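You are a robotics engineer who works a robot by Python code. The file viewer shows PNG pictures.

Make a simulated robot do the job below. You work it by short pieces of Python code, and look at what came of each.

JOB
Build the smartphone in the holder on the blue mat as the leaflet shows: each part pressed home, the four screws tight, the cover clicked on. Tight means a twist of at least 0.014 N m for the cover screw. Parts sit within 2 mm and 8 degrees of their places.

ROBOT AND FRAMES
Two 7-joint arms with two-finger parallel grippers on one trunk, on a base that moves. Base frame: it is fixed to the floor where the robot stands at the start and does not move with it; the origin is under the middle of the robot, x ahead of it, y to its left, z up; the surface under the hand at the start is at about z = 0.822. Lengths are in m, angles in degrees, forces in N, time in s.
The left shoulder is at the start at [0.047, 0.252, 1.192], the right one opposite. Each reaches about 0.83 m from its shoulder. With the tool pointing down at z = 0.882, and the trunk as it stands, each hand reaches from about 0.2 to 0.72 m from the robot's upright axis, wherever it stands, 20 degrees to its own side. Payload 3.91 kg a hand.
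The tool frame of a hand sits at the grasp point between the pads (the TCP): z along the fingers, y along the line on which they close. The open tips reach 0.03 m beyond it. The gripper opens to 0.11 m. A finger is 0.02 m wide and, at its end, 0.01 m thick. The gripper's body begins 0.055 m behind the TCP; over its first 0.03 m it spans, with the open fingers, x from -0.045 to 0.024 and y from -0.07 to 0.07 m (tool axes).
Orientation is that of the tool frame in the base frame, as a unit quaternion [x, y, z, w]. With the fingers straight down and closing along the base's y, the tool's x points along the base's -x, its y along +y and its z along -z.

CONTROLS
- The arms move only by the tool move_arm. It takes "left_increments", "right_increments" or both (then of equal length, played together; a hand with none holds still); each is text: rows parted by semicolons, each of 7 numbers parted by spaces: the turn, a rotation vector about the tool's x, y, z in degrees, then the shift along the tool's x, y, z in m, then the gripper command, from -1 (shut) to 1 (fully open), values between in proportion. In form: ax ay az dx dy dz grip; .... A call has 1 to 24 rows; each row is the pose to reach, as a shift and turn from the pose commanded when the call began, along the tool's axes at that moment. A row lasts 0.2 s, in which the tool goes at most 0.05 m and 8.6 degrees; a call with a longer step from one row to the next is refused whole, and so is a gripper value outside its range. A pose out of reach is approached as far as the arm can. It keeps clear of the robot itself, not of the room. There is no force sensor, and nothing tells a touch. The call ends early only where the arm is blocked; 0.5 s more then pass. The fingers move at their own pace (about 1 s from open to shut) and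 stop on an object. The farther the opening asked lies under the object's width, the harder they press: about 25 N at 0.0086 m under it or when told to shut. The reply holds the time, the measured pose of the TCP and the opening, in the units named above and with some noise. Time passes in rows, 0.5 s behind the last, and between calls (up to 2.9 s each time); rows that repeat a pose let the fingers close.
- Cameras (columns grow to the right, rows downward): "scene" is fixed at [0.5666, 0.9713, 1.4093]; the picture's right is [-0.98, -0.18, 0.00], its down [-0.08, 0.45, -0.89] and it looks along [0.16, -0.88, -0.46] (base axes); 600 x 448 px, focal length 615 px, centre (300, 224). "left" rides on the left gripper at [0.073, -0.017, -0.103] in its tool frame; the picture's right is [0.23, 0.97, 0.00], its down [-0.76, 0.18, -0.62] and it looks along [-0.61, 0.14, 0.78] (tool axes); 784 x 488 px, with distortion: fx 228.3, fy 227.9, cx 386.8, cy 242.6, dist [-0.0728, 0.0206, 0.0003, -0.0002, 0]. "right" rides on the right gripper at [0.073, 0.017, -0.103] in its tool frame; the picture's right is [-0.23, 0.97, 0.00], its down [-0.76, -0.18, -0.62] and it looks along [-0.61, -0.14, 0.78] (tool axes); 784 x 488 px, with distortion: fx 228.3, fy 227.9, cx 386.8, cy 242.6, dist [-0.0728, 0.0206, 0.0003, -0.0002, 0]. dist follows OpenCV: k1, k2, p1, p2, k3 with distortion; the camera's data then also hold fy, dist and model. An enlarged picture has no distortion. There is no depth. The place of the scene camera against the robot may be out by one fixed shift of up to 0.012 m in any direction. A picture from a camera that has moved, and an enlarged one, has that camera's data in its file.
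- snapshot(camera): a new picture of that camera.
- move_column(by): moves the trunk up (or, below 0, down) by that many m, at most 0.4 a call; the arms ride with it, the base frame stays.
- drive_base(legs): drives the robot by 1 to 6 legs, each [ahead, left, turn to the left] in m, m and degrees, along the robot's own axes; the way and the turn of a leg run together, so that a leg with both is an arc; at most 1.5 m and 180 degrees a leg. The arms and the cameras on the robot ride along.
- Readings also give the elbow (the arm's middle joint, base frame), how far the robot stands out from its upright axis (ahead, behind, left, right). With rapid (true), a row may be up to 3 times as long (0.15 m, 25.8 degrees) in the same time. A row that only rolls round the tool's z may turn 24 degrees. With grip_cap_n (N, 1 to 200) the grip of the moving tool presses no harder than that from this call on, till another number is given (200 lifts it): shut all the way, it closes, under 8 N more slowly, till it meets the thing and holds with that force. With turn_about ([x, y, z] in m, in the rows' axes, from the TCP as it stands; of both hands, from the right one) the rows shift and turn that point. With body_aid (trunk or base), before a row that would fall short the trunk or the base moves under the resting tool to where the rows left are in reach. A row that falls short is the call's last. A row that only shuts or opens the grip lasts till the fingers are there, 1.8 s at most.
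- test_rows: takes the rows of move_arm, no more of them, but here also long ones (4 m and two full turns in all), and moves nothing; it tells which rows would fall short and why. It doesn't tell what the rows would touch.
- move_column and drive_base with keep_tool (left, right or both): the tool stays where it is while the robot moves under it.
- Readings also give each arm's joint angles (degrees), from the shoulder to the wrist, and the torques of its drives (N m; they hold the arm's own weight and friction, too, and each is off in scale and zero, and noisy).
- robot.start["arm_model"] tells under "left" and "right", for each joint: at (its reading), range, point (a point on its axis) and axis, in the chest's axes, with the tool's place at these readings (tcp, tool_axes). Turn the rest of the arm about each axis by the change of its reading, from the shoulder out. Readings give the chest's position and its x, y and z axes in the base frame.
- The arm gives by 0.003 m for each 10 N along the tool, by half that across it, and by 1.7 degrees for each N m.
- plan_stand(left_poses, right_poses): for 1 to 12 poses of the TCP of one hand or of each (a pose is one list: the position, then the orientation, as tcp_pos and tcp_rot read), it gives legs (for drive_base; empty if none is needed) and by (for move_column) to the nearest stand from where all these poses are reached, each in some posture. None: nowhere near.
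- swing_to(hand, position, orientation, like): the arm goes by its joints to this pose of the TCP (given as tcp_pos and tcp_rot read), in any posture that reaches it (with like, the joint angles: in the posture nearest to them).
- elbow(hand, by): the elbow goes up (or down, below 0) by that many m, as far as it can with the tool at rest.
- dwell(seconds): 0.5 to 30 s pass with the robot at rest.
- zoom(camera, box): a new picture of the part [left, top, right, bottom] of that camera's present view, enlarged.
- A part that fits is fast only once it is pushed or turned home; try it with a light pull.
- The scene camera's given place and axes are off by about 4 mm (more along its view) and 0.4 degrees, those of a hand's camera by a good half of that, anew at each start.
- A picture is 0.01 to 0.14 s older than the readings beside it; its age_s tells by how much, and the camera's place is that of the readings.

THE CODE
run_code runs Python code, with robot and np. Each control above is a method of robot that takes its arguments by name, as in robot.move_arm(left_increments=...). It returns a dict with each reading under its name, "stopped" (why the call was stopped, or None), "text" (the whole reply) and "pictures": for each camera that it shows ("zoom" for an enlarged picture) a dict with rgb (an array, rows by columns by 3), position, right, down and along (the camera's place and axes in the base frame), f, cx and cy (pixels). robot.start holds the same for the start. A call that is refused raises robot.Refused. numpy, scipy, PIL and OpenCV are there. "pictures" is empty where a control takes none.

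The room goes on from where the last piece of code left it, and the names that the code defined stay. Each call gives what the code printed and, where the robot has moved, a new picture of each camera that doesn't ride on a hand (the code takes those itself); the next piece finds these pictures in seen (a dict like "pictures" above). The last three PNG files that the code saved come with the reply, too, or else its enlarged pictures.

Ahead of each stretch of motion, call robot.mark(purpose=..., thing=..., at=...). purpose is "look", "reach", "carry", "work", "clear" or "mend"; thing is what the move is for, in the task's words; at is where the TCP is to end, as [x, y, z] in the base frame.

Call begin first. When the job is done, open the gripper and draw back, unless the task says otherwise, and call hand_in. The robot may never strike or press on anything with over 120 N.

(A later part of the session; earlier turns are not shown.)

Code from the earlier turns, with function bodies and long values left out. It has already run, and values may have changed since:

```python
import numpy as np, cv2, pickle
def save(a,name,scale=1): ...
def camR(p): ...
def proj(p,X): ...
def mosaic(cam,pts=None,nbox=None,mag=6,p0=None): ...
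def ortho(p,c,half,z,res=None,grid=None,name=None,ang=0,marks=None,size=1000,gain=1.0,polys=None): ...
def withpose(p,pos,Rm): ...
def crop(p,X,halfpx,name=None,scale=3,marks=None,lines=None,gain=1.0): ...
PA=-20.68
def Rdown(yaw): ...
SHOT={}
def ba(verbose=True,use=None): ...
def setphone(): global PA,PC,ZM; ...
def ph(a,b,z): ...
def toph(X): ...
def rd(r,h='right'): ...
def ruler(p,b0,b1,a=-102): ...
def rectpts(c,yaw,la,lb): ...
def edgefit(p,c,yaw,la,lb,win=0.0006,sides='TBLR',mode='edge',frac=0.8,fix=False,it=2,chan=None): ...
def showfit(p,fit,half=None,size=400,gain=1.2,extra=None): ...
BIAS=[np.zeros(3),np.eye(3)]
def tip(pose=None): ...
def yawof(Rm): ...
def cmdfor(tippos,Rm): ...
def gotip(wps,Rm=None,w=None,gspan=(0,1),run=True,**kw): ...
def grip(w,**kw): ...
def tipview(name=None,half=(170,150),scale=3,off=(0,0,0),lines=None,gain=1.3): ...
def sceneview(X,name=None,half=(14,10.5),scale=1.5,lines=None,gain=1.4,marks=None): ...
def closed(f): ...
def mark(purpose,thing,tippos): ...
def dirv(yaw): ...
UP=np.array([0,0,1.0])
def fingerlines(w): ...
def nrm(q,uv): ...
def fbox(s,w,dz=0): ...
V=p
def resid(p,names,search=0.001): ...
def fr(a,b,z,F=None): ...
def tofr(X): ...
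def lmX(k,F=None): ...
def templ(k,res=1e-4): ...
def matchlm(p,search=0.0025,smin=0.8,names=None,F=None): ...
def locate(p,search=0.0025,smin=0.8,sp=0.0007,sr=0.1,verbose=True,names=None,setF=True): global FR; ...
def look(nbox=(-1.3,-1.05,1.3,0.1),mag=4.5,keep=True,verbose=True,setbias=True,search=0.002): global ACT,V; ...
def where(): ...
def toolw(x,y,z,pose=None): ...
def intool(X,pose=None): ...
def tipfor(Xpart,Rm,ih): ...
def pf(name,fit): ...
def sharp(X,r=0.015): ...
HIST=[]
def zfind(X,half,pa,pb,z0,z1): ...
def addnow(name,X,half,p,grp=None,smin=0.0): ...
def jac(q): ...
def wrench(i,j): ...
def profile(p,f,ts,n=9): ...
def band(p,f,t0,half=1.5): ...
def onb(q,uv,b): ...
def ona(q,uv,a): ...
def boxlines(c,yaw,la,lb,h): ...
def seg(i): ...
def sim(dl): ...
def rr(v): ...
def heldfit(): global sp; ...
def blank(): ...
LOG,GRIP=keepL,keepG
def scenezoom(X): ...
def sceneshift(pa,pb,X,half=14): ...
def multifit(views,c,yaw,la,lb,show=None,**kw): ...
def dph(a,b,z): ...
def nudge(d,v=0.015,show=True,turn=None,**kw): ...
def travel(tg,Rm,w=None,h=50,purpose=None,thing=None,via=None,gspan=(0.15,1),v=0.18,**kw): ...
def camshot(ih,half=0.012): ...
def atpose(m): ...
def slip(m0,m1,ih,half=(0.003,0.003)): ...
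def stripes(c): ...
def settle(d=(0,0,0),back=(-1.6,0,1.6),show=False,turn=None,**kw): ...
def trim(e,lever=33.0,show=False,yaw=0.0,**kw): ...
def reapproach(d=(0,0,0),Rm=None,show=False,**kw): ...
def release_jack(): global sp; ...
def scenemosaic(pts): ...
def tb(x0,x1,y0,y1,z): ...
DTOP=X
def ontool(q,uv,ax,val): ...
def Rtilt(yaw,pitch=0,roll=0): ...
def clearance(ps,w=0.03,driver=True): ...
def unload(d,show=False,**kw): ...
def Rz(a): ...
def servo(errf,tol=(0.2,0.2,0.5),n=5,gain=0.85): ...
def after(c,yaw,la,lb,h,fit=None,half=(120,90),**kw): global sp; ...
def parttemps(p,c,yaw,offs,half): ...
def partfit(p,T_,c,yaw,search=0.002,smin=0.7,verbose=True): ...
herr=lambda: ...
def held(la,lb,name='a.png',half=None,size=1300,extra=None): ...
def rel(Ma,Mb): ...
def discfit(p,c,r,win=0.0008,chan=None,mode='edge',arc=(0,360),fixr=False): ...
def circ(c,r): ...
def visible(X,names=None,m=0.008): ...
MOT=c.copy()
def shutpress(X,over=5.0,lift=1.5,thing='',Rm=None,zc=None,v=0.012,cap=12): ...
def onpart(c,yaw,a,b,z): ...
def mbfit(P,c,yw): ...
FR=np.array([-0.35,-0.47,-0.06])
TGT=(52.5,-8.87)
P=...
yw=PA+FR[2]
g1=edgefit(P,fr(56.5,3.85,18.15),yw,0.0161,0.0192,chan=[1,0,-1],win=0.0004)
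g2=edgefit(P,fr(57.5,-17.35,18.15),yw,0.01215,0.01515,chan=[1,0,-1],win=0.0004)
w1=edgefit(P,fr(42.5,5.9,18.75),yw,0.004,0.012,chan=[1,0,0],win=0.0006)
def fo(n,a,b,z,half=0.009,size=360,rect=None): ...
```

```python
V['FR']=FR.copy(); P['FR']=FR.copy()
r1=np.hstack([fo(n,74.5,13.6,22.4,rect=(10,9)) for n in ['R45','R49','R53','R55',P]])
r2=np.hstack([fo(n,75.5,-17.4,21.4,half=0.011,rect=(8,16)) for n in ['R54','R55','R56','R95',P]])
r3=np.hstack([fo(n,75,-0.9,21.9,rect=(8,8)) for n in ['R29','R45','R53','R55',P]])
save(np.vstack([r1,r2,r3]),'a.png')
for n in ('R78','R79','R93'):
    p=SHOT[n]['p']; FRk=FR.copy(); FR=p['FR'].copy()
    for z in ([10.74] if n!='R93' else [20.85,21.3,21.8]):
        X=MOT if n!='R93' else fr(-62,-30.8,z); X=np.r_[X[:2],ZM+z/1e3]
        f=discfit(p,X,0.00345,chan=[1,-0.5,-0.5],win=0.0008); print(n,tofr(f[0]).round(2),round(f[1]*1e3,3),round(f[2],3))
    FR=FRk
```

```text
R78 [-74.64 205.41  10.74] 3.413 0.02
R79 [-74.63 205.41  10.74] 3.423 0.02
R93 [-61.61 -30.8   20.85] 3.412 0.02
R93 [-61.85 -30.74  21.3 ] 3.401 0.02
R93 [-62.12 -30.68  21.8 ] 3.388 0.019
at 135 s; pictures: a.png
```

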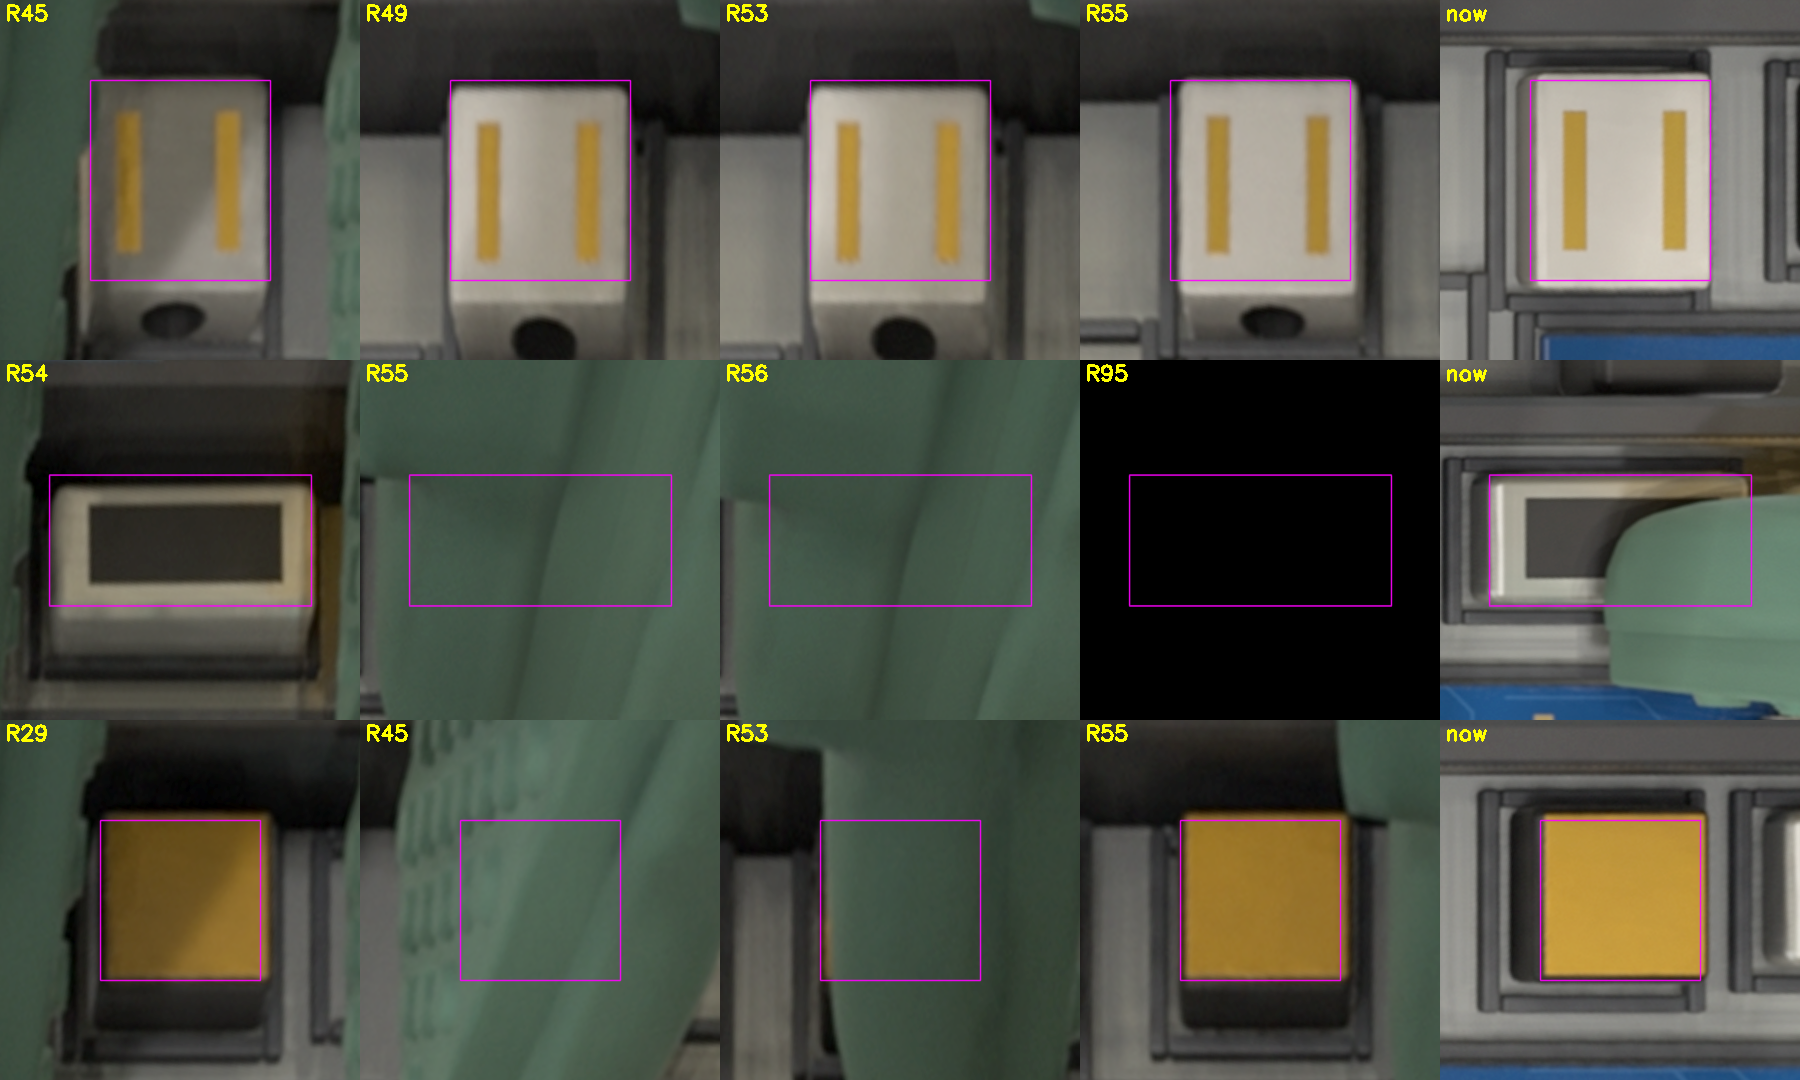

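```python
FR=np.array([-0.15,-0.38,-0.02]); yw=PA+FR[2]
sceneview(fr(-60,0,18),'b.png',half=(16,10),scale=1.9,lines=[closed(rectpts(fr(-66.5,2.1,18.15),yw,0.026,0.052)),closed(rectpts(fr(-5.93,0.1,17.4),yw,0.0825,0.0677)),circ(fr(-61.7,-30.8,20.85),0.0035)])
sceneview(fr(50,10,18),'a.png',half=(16,10),scale=1.9,lines=[closed(rectpts(fr(52.5,-8.87,19.1),yw,0.028,0.051)),closed(rectpts(fr(-5.93,0.1,17.4),yw,0.0825,0.0677)),closed(rectpts(fr(45.6,27.57,17.4),yw,0.0126,0.0126)),closed(rectpts(fr(75.2,-1,21.6),yw,0.008,0.008))]);
```

```text
at 135 s; pictures: b.png, a.png
```

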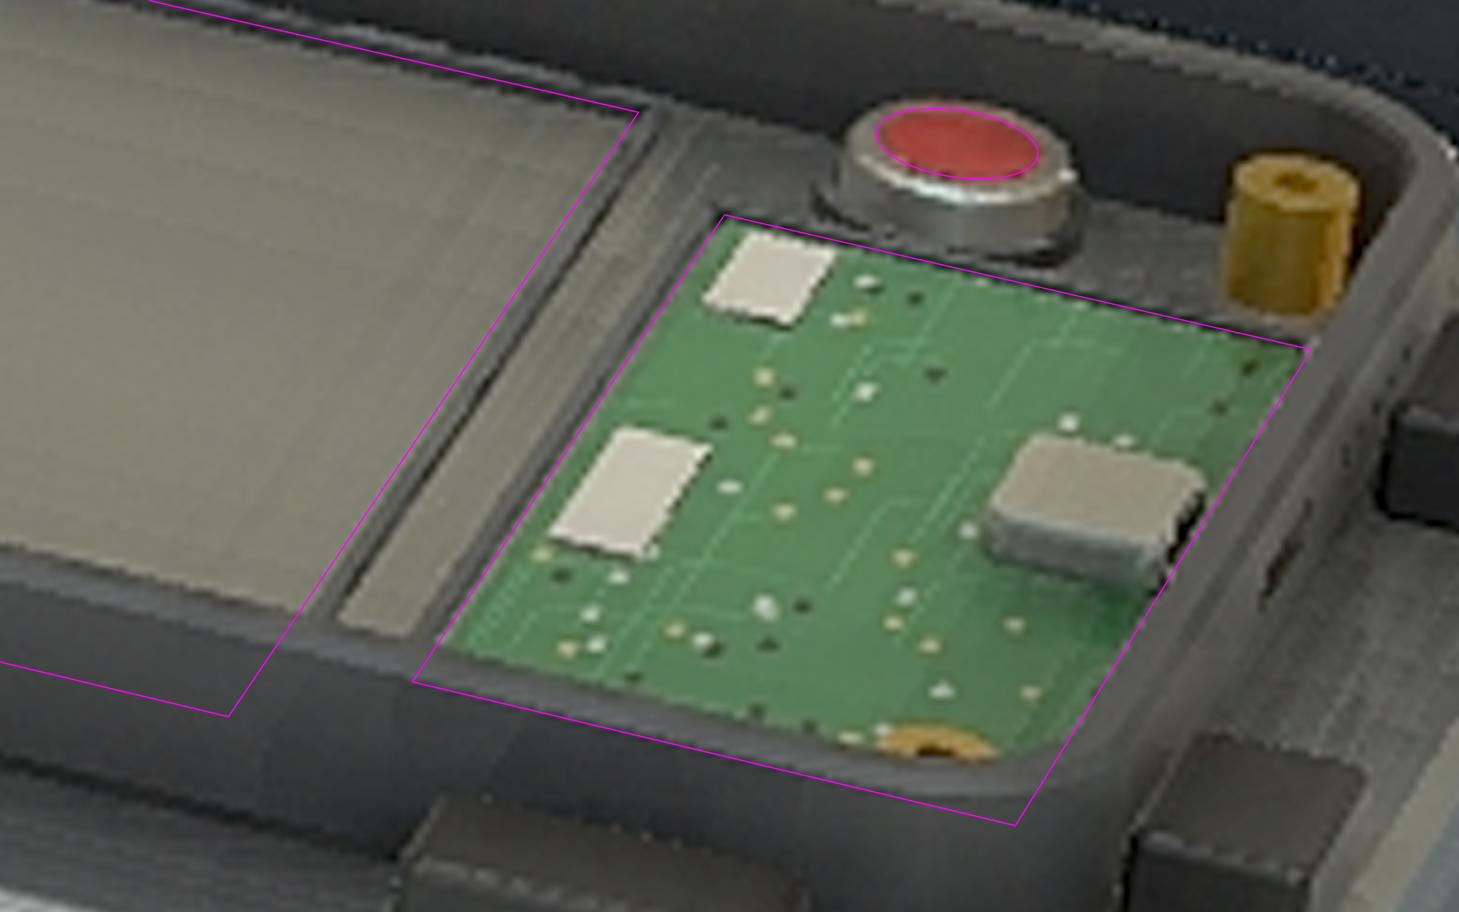

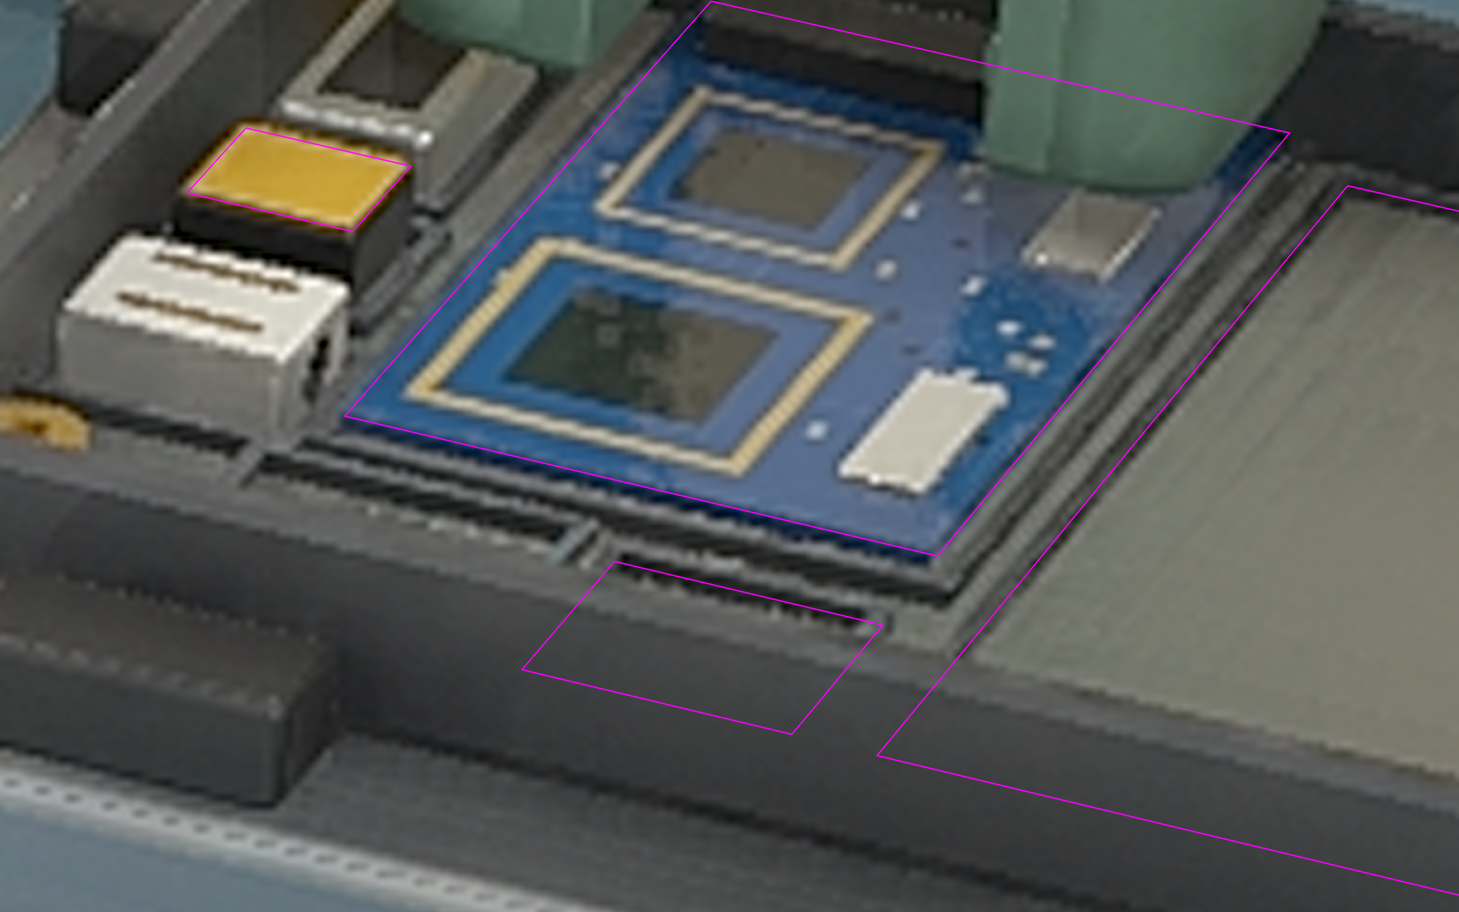

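```python
BIAS[0]=np.array([0.0006,0.0002,-0.0005])
i0=len(LOG)-1
def mbz():
    global P
    P=sharp(fr(52.5,0,18.5),0.025); yw=PA+FR[2]
    w1=edgefit(P,fr(42.5,6.0,18.75),yw,0.004,0.012,chan=[1,0,0],win=0.0006); pf('w1',w1)
    g1=edgefit(P,fr(56.5,4,18.15),yw,0.0161,0.0192,chan=[1,0,-1],win=0.0005,sides='TBL',frac=0.5,fix=True); pf('g1',g1)
shutpress(fr(54.5,-10,19.1),over=1.0,lift=1.2,thing='main board'); print(wrench(i0,len(LOG)-1)); mbz()
nudge(dph(0,0,-6.5),v=0.012); look(setbias=False); print(wrench(i0,len(LOG)-1)); mbz()
sceneview(fr(50,10,18),'a.png',half=(16,10),scale=1.6,lines=[closed(rectpts(fr(52.5,-8.87,18.15),yw,0.028,0.051))]);
```

```text
t 136.7 tcp [ 0.4636 -0.2317  0.8708] -cmd mm [-0.5 -0.3  1.4] rot err [-0.19 -0.05 -0.01] w 0.0 q [75.7, 66.0, -70.7, 111.8, -108.0, 83.1, -25.2] elb [0.2295, -0.4214, 1.1069] chest [0.0678, 0.1209, 1.199]
located on 14 of 16 (9 frame) median 0.11 shift [ 0.4  1.2 -0.2] turn [ 0.01 -0.04  0.03] FR [-0.13 -0.25  0.01]
R110 tip(frame) [ 54.01 -11.18  18.93] yaw-PA -89.53 tilt [-0.35 -0.16] act-cmd mm [-0.22 -0.59  0.33]
[ 1.1568  0.6916 -4.9603]
w1 fr [42.52  6.02 18.75] yaw-PA -0.12 size 4.06 x 12.08 res 0.000
g1 fr [56.54  3.92 18.15] yaw-PA -0.00 size 16.10 x 19.20 res 0.018
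t 137.6 tcp [ 0.4635 -0.2316  0.8706] -cmd mm [-0.6 -0.2  7.7] rot err [-0.22 -0.21 -0.01] w 0.0 q [75.6, 65.9, -70.7, 111.6, -108.1, 82.9, -25.3] elb [0.2267, -0.4229, 1.1065] chest [0.0689, 0.1221, 1.1989]
located on 14 of 17 (9 frame) median 0.11 shift [ 0.6 -0.5 -1.3] turn [ 0.02 -0.05 -0.08] FR [-0.1  -0.21  0.02]
R111 tip(frame) [ 54.02 -11.19  18.71] yaw-PA -89.54 tilt [-0.37 -0.31] act-cmd mm [-0.24 -0.54  6.61]
[  4.2393   2.7681 -17.0482]
w1 fr [42.56  6.03 18.75] yaw-PA -0.02 size 4.06 x 12.06 res 0.001
g1 fr [56.57  3.92 18.15] yaw-PA 0.09 size 16.10 x 19.20 res 0.020
at 138 s; pictures: scene, a.png
```

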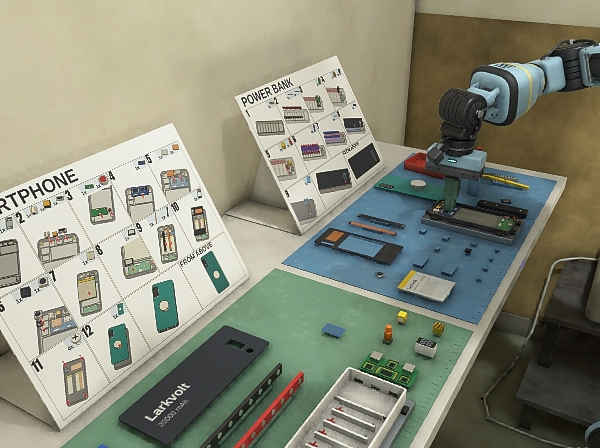

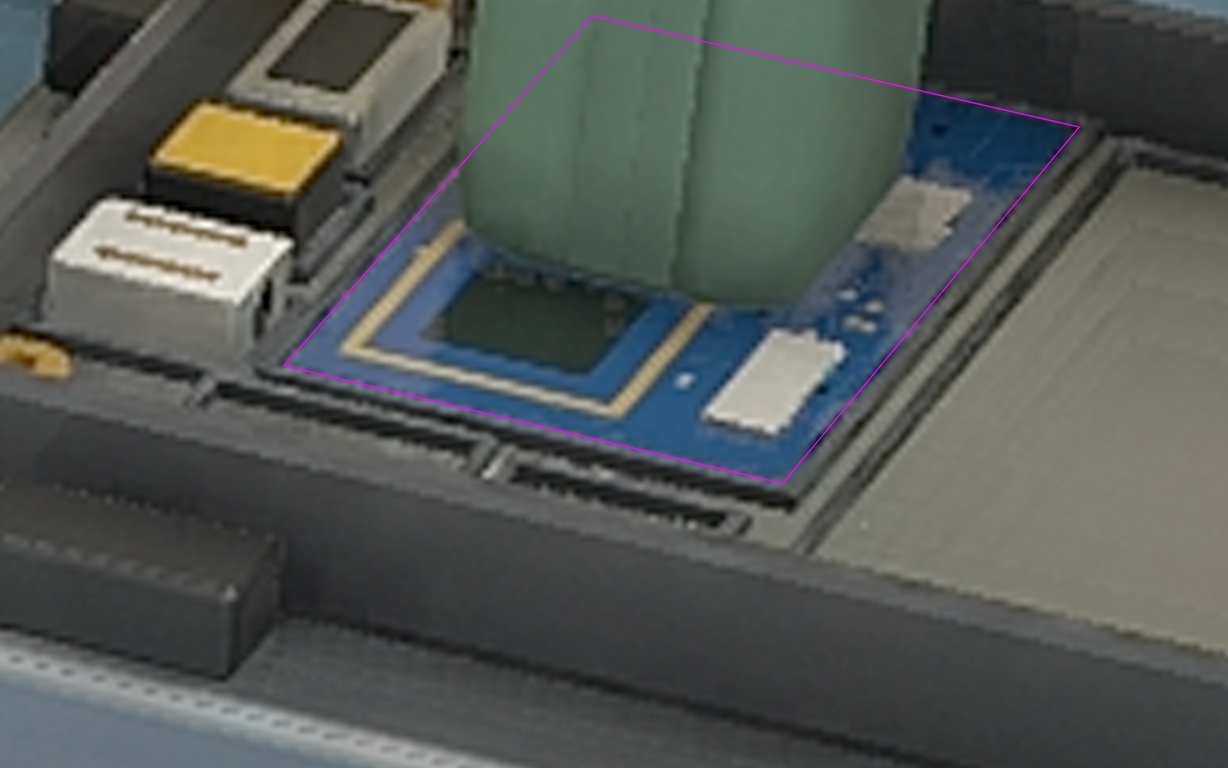

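```python
nomw=mosaic('right',nbox=[-1.7,-1.05,1.7,0.6],mag=3); PW=withpose(nomw,V['position'],camR(V)); save(cv2.resize(PW['rgb'],None,fx=0.7,fy=0.7),'b.png')
Pg=sharp(fr(-66,0,18),0.04); Pg['FR']=FR.copy()
ims=[fo(n,-64,-2,18.15,half=0.036,size=750) for n in (Pg,'R77','R83','R94')]
save(np.vstack([np.hstack(ims[:2]),np.hstack(ims[2:])]),'a.png')
```

```text
at 138 s; pictures: b.png, a.png
```

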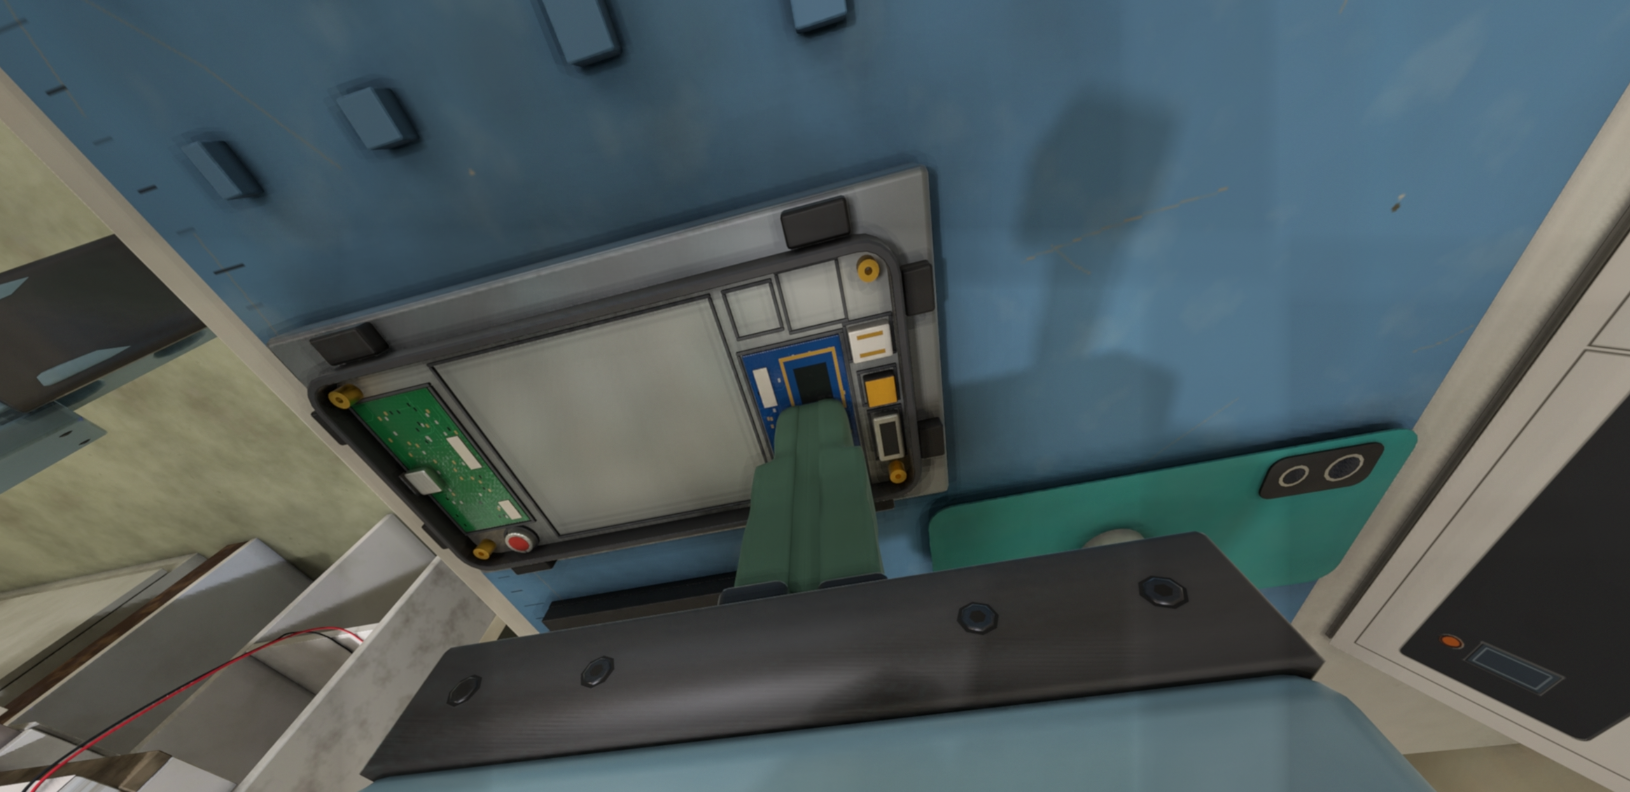

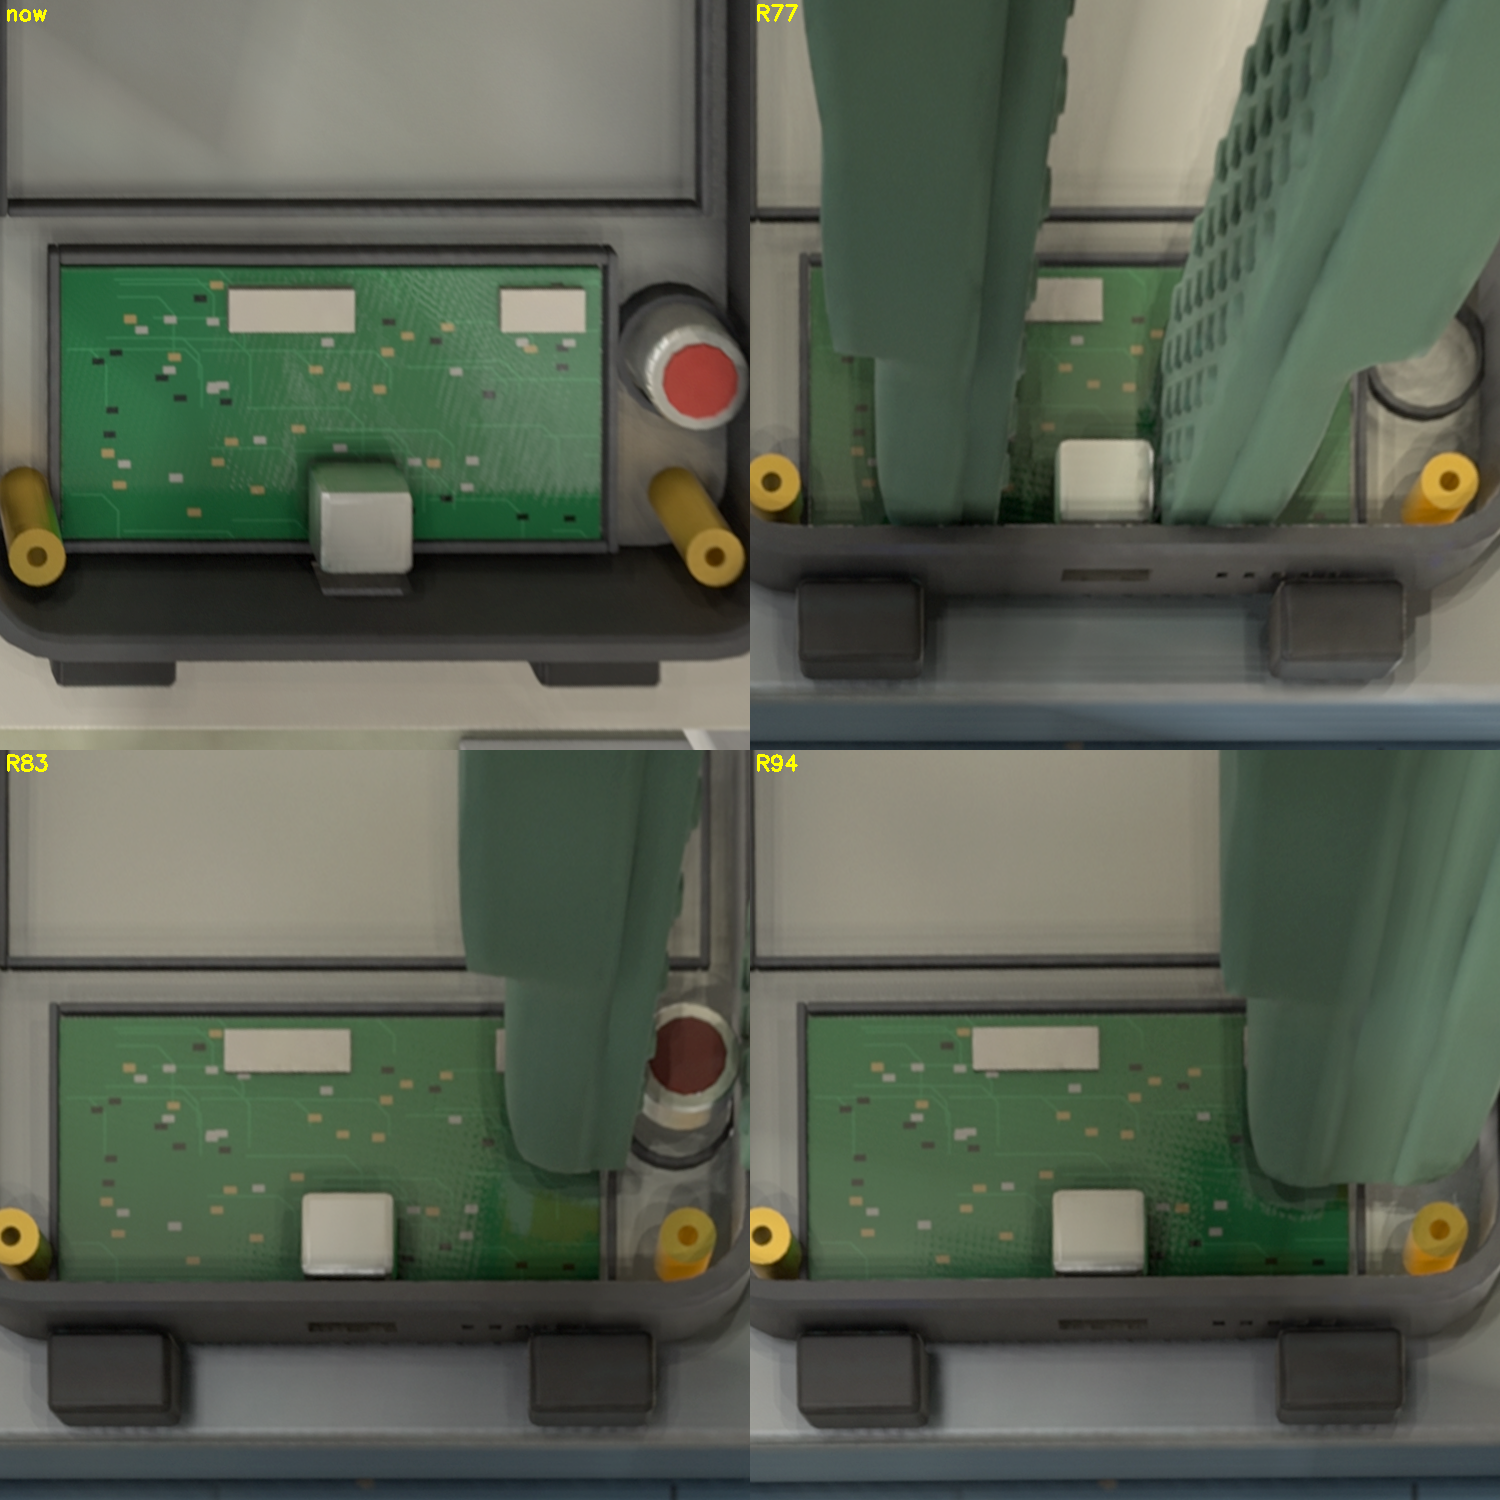

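```python
P=sharp(fr(55,0,18),0.04); P['FR']=FR.copy()
r1=np.hstack([fo(Pg,-66.52+sa*13,2.12+sb*26,18.15,half=0.0035,size=400) for sa,sb in ((1,1),(1,-1),(-1,1),(-1,-1))])
r2=np.hstack([fo('R83',-66.52+sa*13,2.12+sb*26,18.15,half=0.0035,size=400) for sa,sb in ((1,1),(1,-1),(-0.7,1),(-0.7,-1))])
r3=np.hstack([fo(P,52.5+sa*14,-8.87+sb*25.5,18.15,half=0.0035,size=400) for sa,sb in ((1,1),(-1,1),(1,0.3),(-1,0.3))])
save(np.vstack([r1,r2,r3]),'a.png')
ortho(P,fr(75,-2,18.15),0.026,ZM+0.01815,size=1600,ang=PA+FR[2],gain=1.3)
save(ortho(P,fr(75,-2,18.15),0.026,ZM+0.01815,size=1600,ang=PA+FR[2],gain=1.3)[520:1120],'b.png')
```

```text
at 138 s; pictures: a.png, b.png
```

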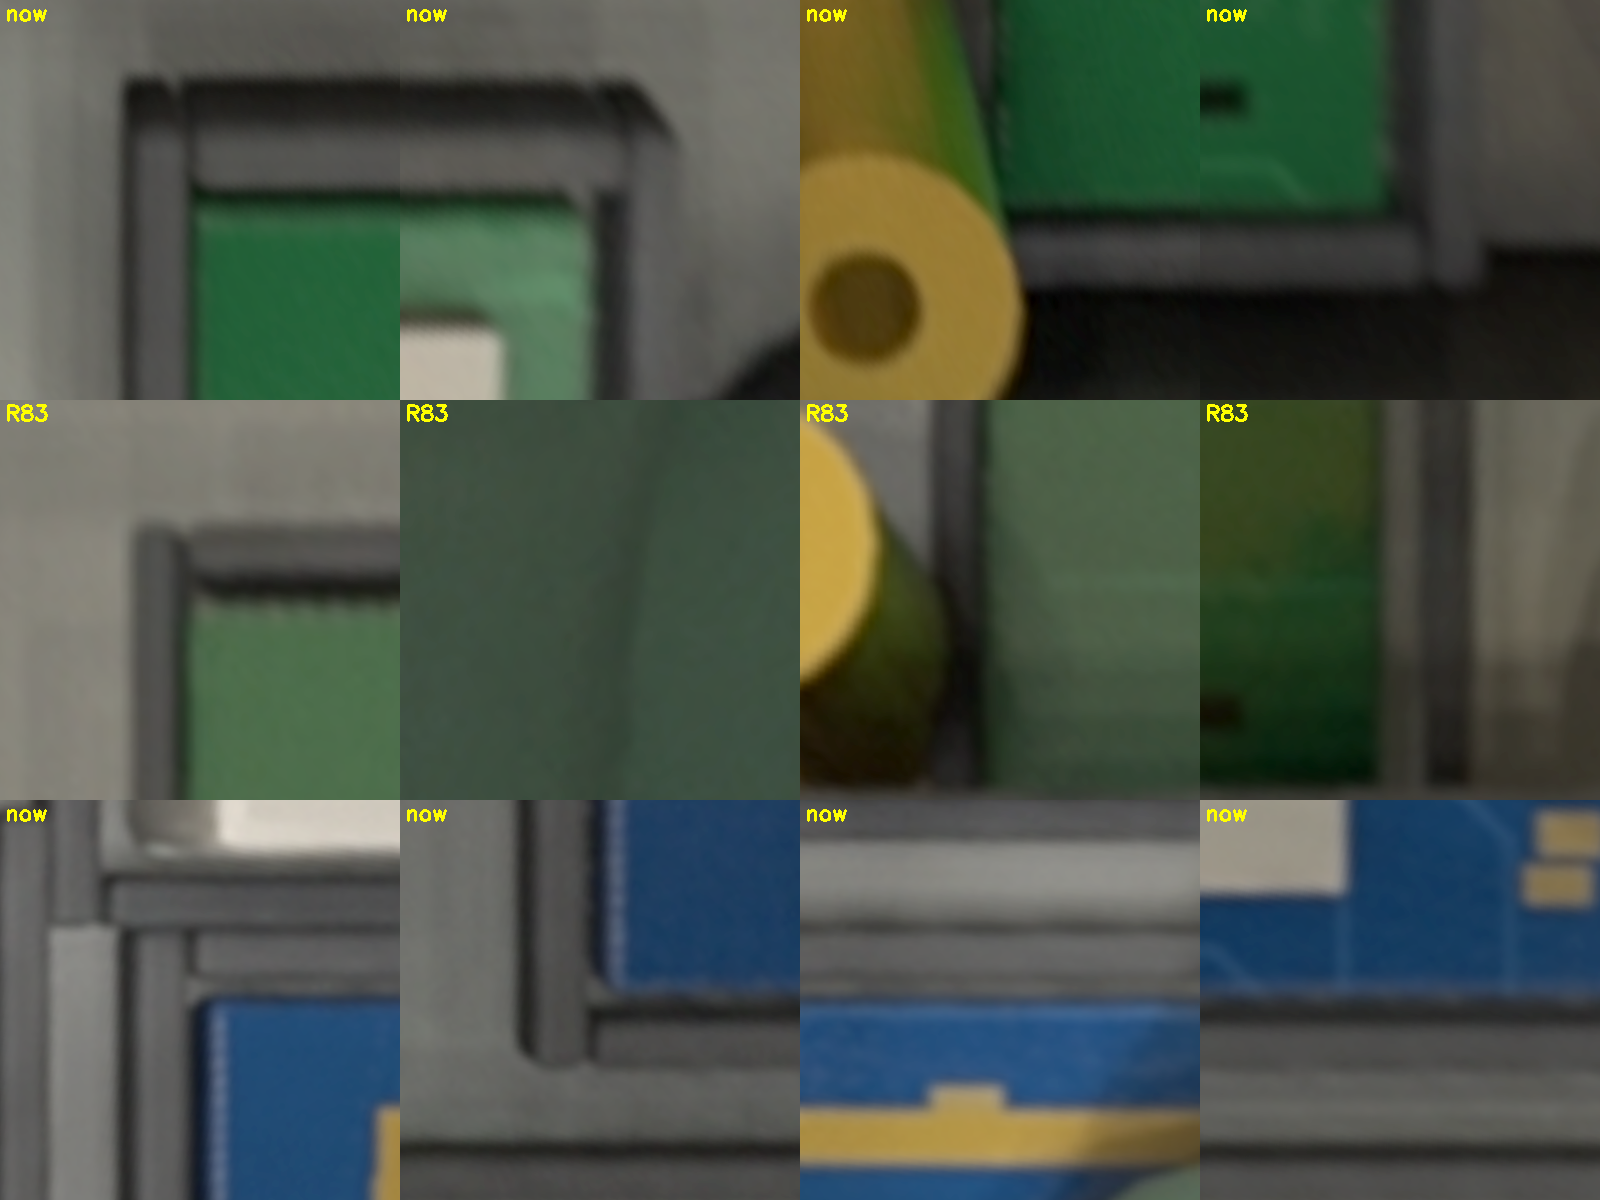

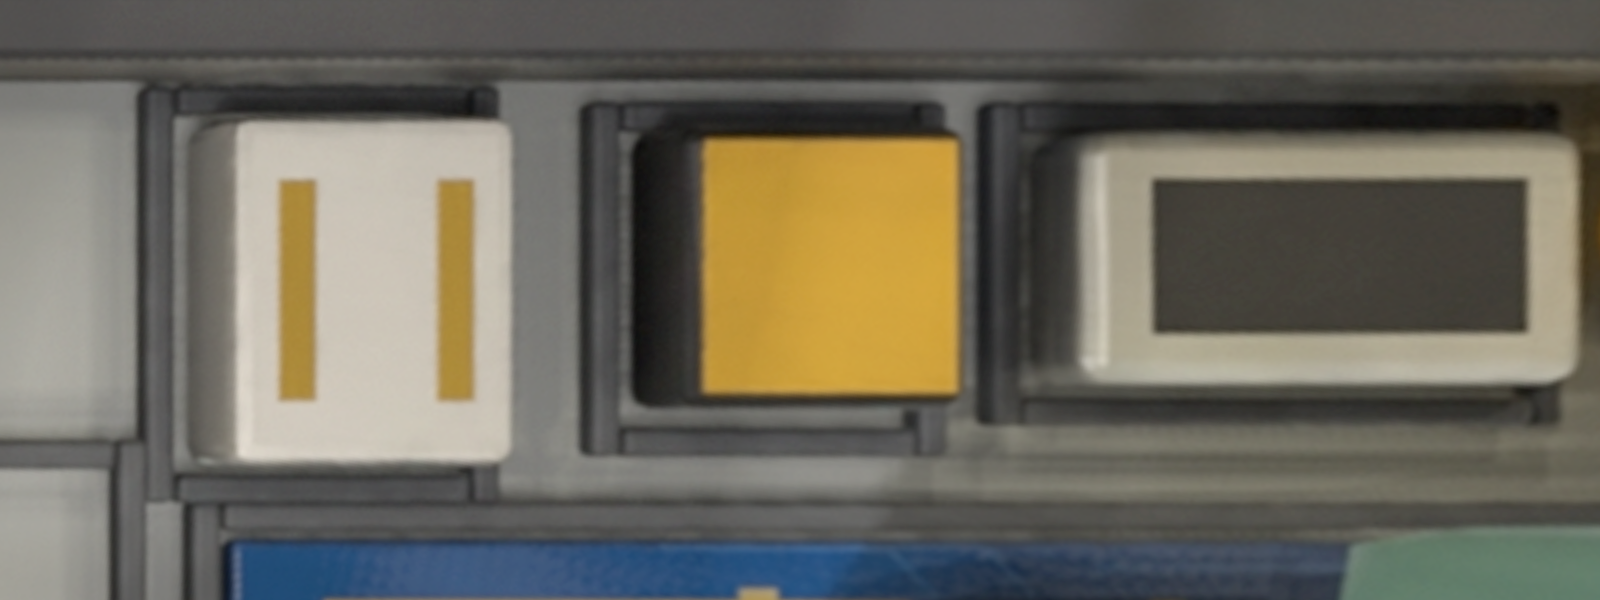

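```python
Xc=np.array([0.438,-0.391,ZM+0.0025]); Xs=np.array([0.421,-0.455,ZM+0.0025])
print(visible(Xc,m=0.012),visible(Xs,m=0.012))
CU=multifit(['R0','R1','L0'],Xc,-3.5,0.016,0.019,win=0.0012,show='a.png')
SI=multifit(['R0','R1','L0'],Xs,-22,0.012,0.015,win=0.0012,show='b.png')
print(CU,SI)
ims=[sceneview(X,half=(7,6),scale=2)['vis'] for X in (CU[0],SI[0])]; save(np.hstack(ims),'c.png')
```

```text
['S0', 'R0', 'L0', 'R1', 'R12', 'R13', 'R14', 'R15', 'R16', 'R25', 'R26', 'R28', 'R47', 'R48', 'R49', 'R50', 'R51', 'R52', 'R53', 'R54', 'R55', 'R56'] ['S0', 'R0', 'L0', 'R1']
ph [  86.23 -169.97    1.71] yaw-PA [17.46 16.87 17.19] size 15.85 x 18.95 miss [0.2  0.23 0.11]
ph [  92.7  -235.13    2.17] yaw-PA [-1.32 -1.35 -5.65] size 11.91 x 15.00 miss [0.16 0.03 0.18]
(array([ 0.4381, -0.3919,  0.8225]), np.float64(-3.5324117945737887), np.float64(0.0158511162061425), np.float64(0.018952224475928658)) (array([ 0.4211, -0.4551,  0.823 ]), np.float64(-22.069482155066), np.float64(0.01191149963633302), np.float64(0.014995002081275789))
at 138 s; pictures: a.png, b.png, c.png
```

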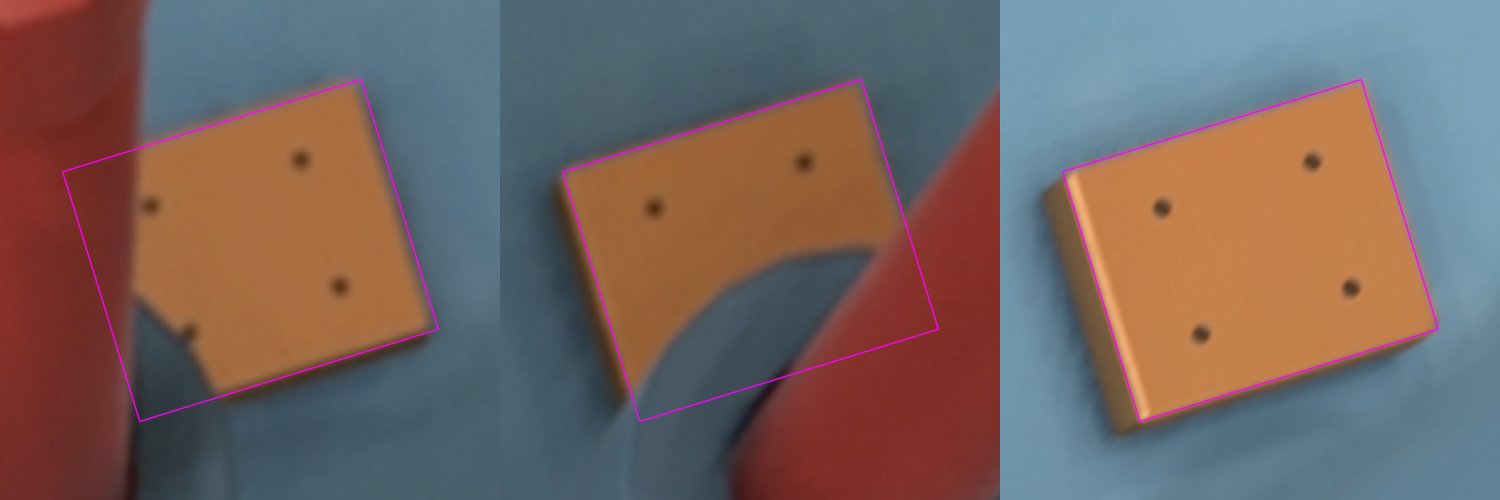

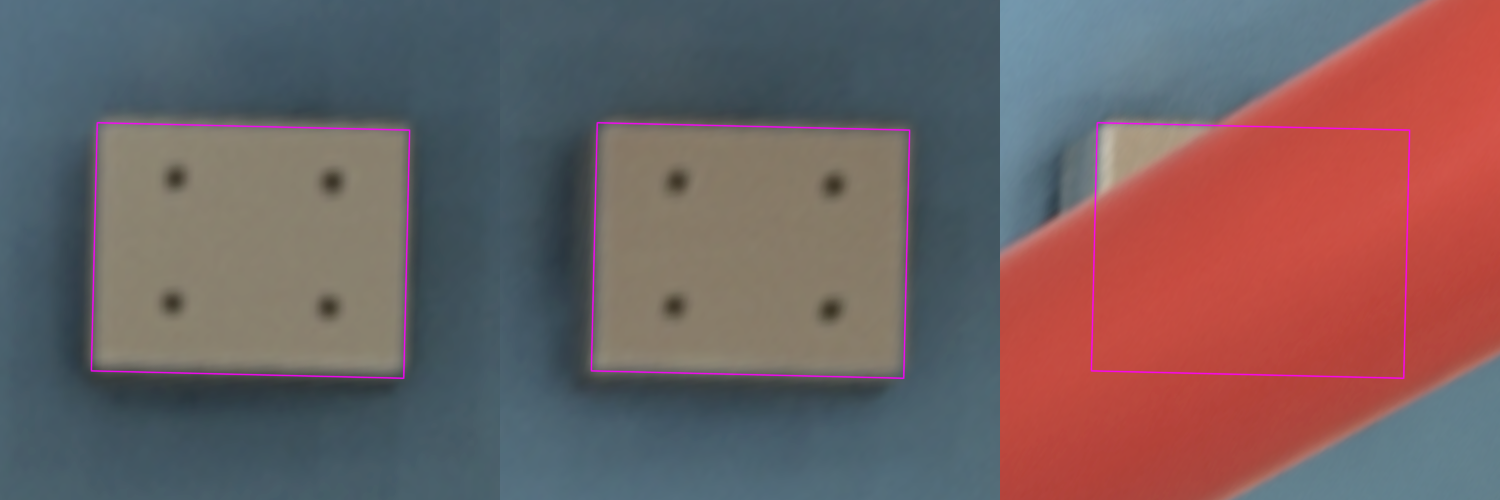

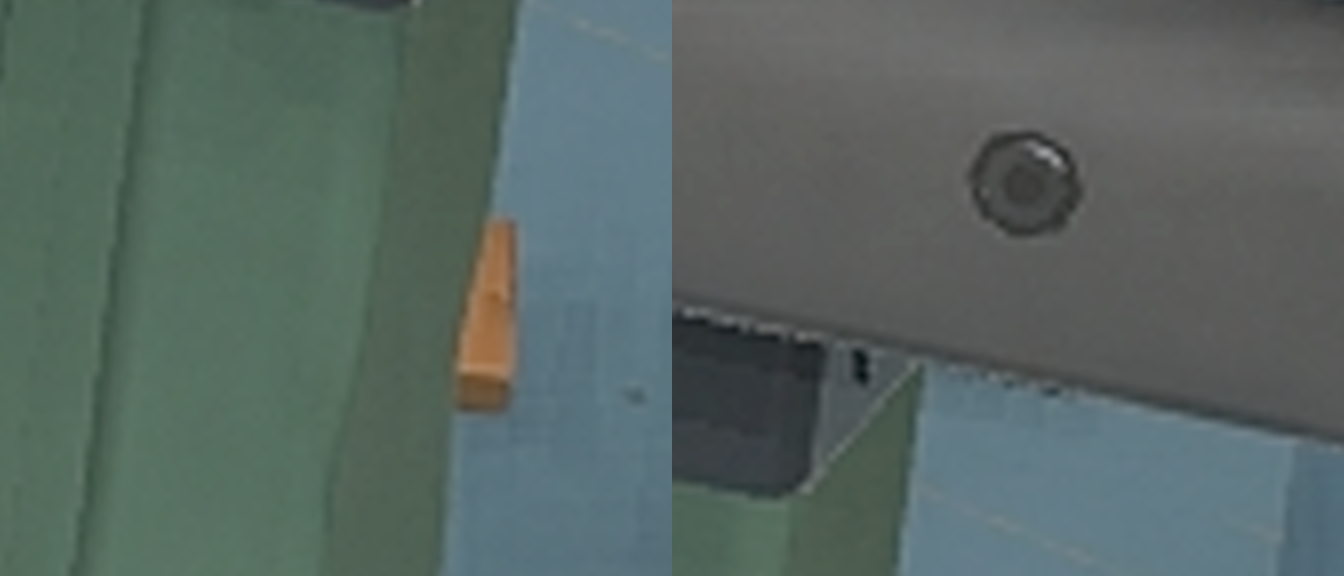

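```python
for k in ('rib0','rib1','rib2','ribb5'): pass
CUc=ph(86.0,-169.65,2.5); CUy=-3.5
Rm=Rdown(CUy)
BIAS[0]=np.array([0.0005,0.0005,-0.0002])
tg=tipfor(CUc,Rm,[1.0,0,28.3]); print(toph(tg))
mark('reach','copper shield',tg)
unload(0.007)
ps,gs=travel(tg,Rm,h=48,run=False); print(len(ps),clearance(ps,0.028))
travel(tg+UP*0.030,Rm,w=0.028,h=48,gspan=(0.3,1))
look()
save(cv2.resize(V['rgb'],None,fx=0.6,fy=0.6),'b.png')
P=sharp(CUc,0.02); f=edgefit(P,CUc,CUy,0.016,0.019,win=0.0008,chan=[1,0,-1],sides='TLR',fix=True); print(toph(f[0]).round(2),f[1:])
crop(P,CUc,(150,110),'a.png',scale=3,lines=boxlines(f[0],f[1],0.016,0.019,0.0025))
r=robot.snapshot(camera='right')['pictures']['right']; q=withpose(r,V['position'],camR(V)); im=cv2.resize(r['rgb'],None,fx=2,fy=2,interpolation=cv2.INTER_CUBIC)
for X in circ(DTOP,0.006): cv2.circle(im,tuple(np.round(proj(q,X)*2).astype(int).tolist()),1,(255,0,255),-1)
save(im,'c.png'); print(intool(DTOP))
```

```text
[  86.9552 -169.354     0.8   ]
22 (np.float64(6.0), 21, 0)
t 143.0 tcp [ 0.4379 -0.3932  0.8813] -cmd mm [-0.6 -1.1 -0.5] rot err [0.   0.12 0.02] w 0.0279 q [74.0, 83.0, -70.6, 101.0, -97.3, 74.2, -158.3] elb [0.1513, -0.4568, 1.1583] chest [0.0695, 0.1209, 1.1981]
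located on 17 of 17 (0 frame) median 0.05 shift [-1.3 -0.5  1.2] turn [-0.02 -0.01 -0.06] FR [-0.1  -0.21  0.02]
R112 tip(frame) [  86.57 -171.09   30.21] yaw-PA 17.24 tilt [0.26 0.15] act-cmd mm [-0.5  -1.27 -0.79]
[  85.79 -169.6     2.5 ] (np.float64(-3.55705566425333), np.float64(0.015999999996345247), np.float64(0.018999932456056697), np.float64(0.017319468700554078))
[ 35.7579  28.7596 -50.5514]
at 143 s; pictures: scene, b.png, a.png, c.png
```

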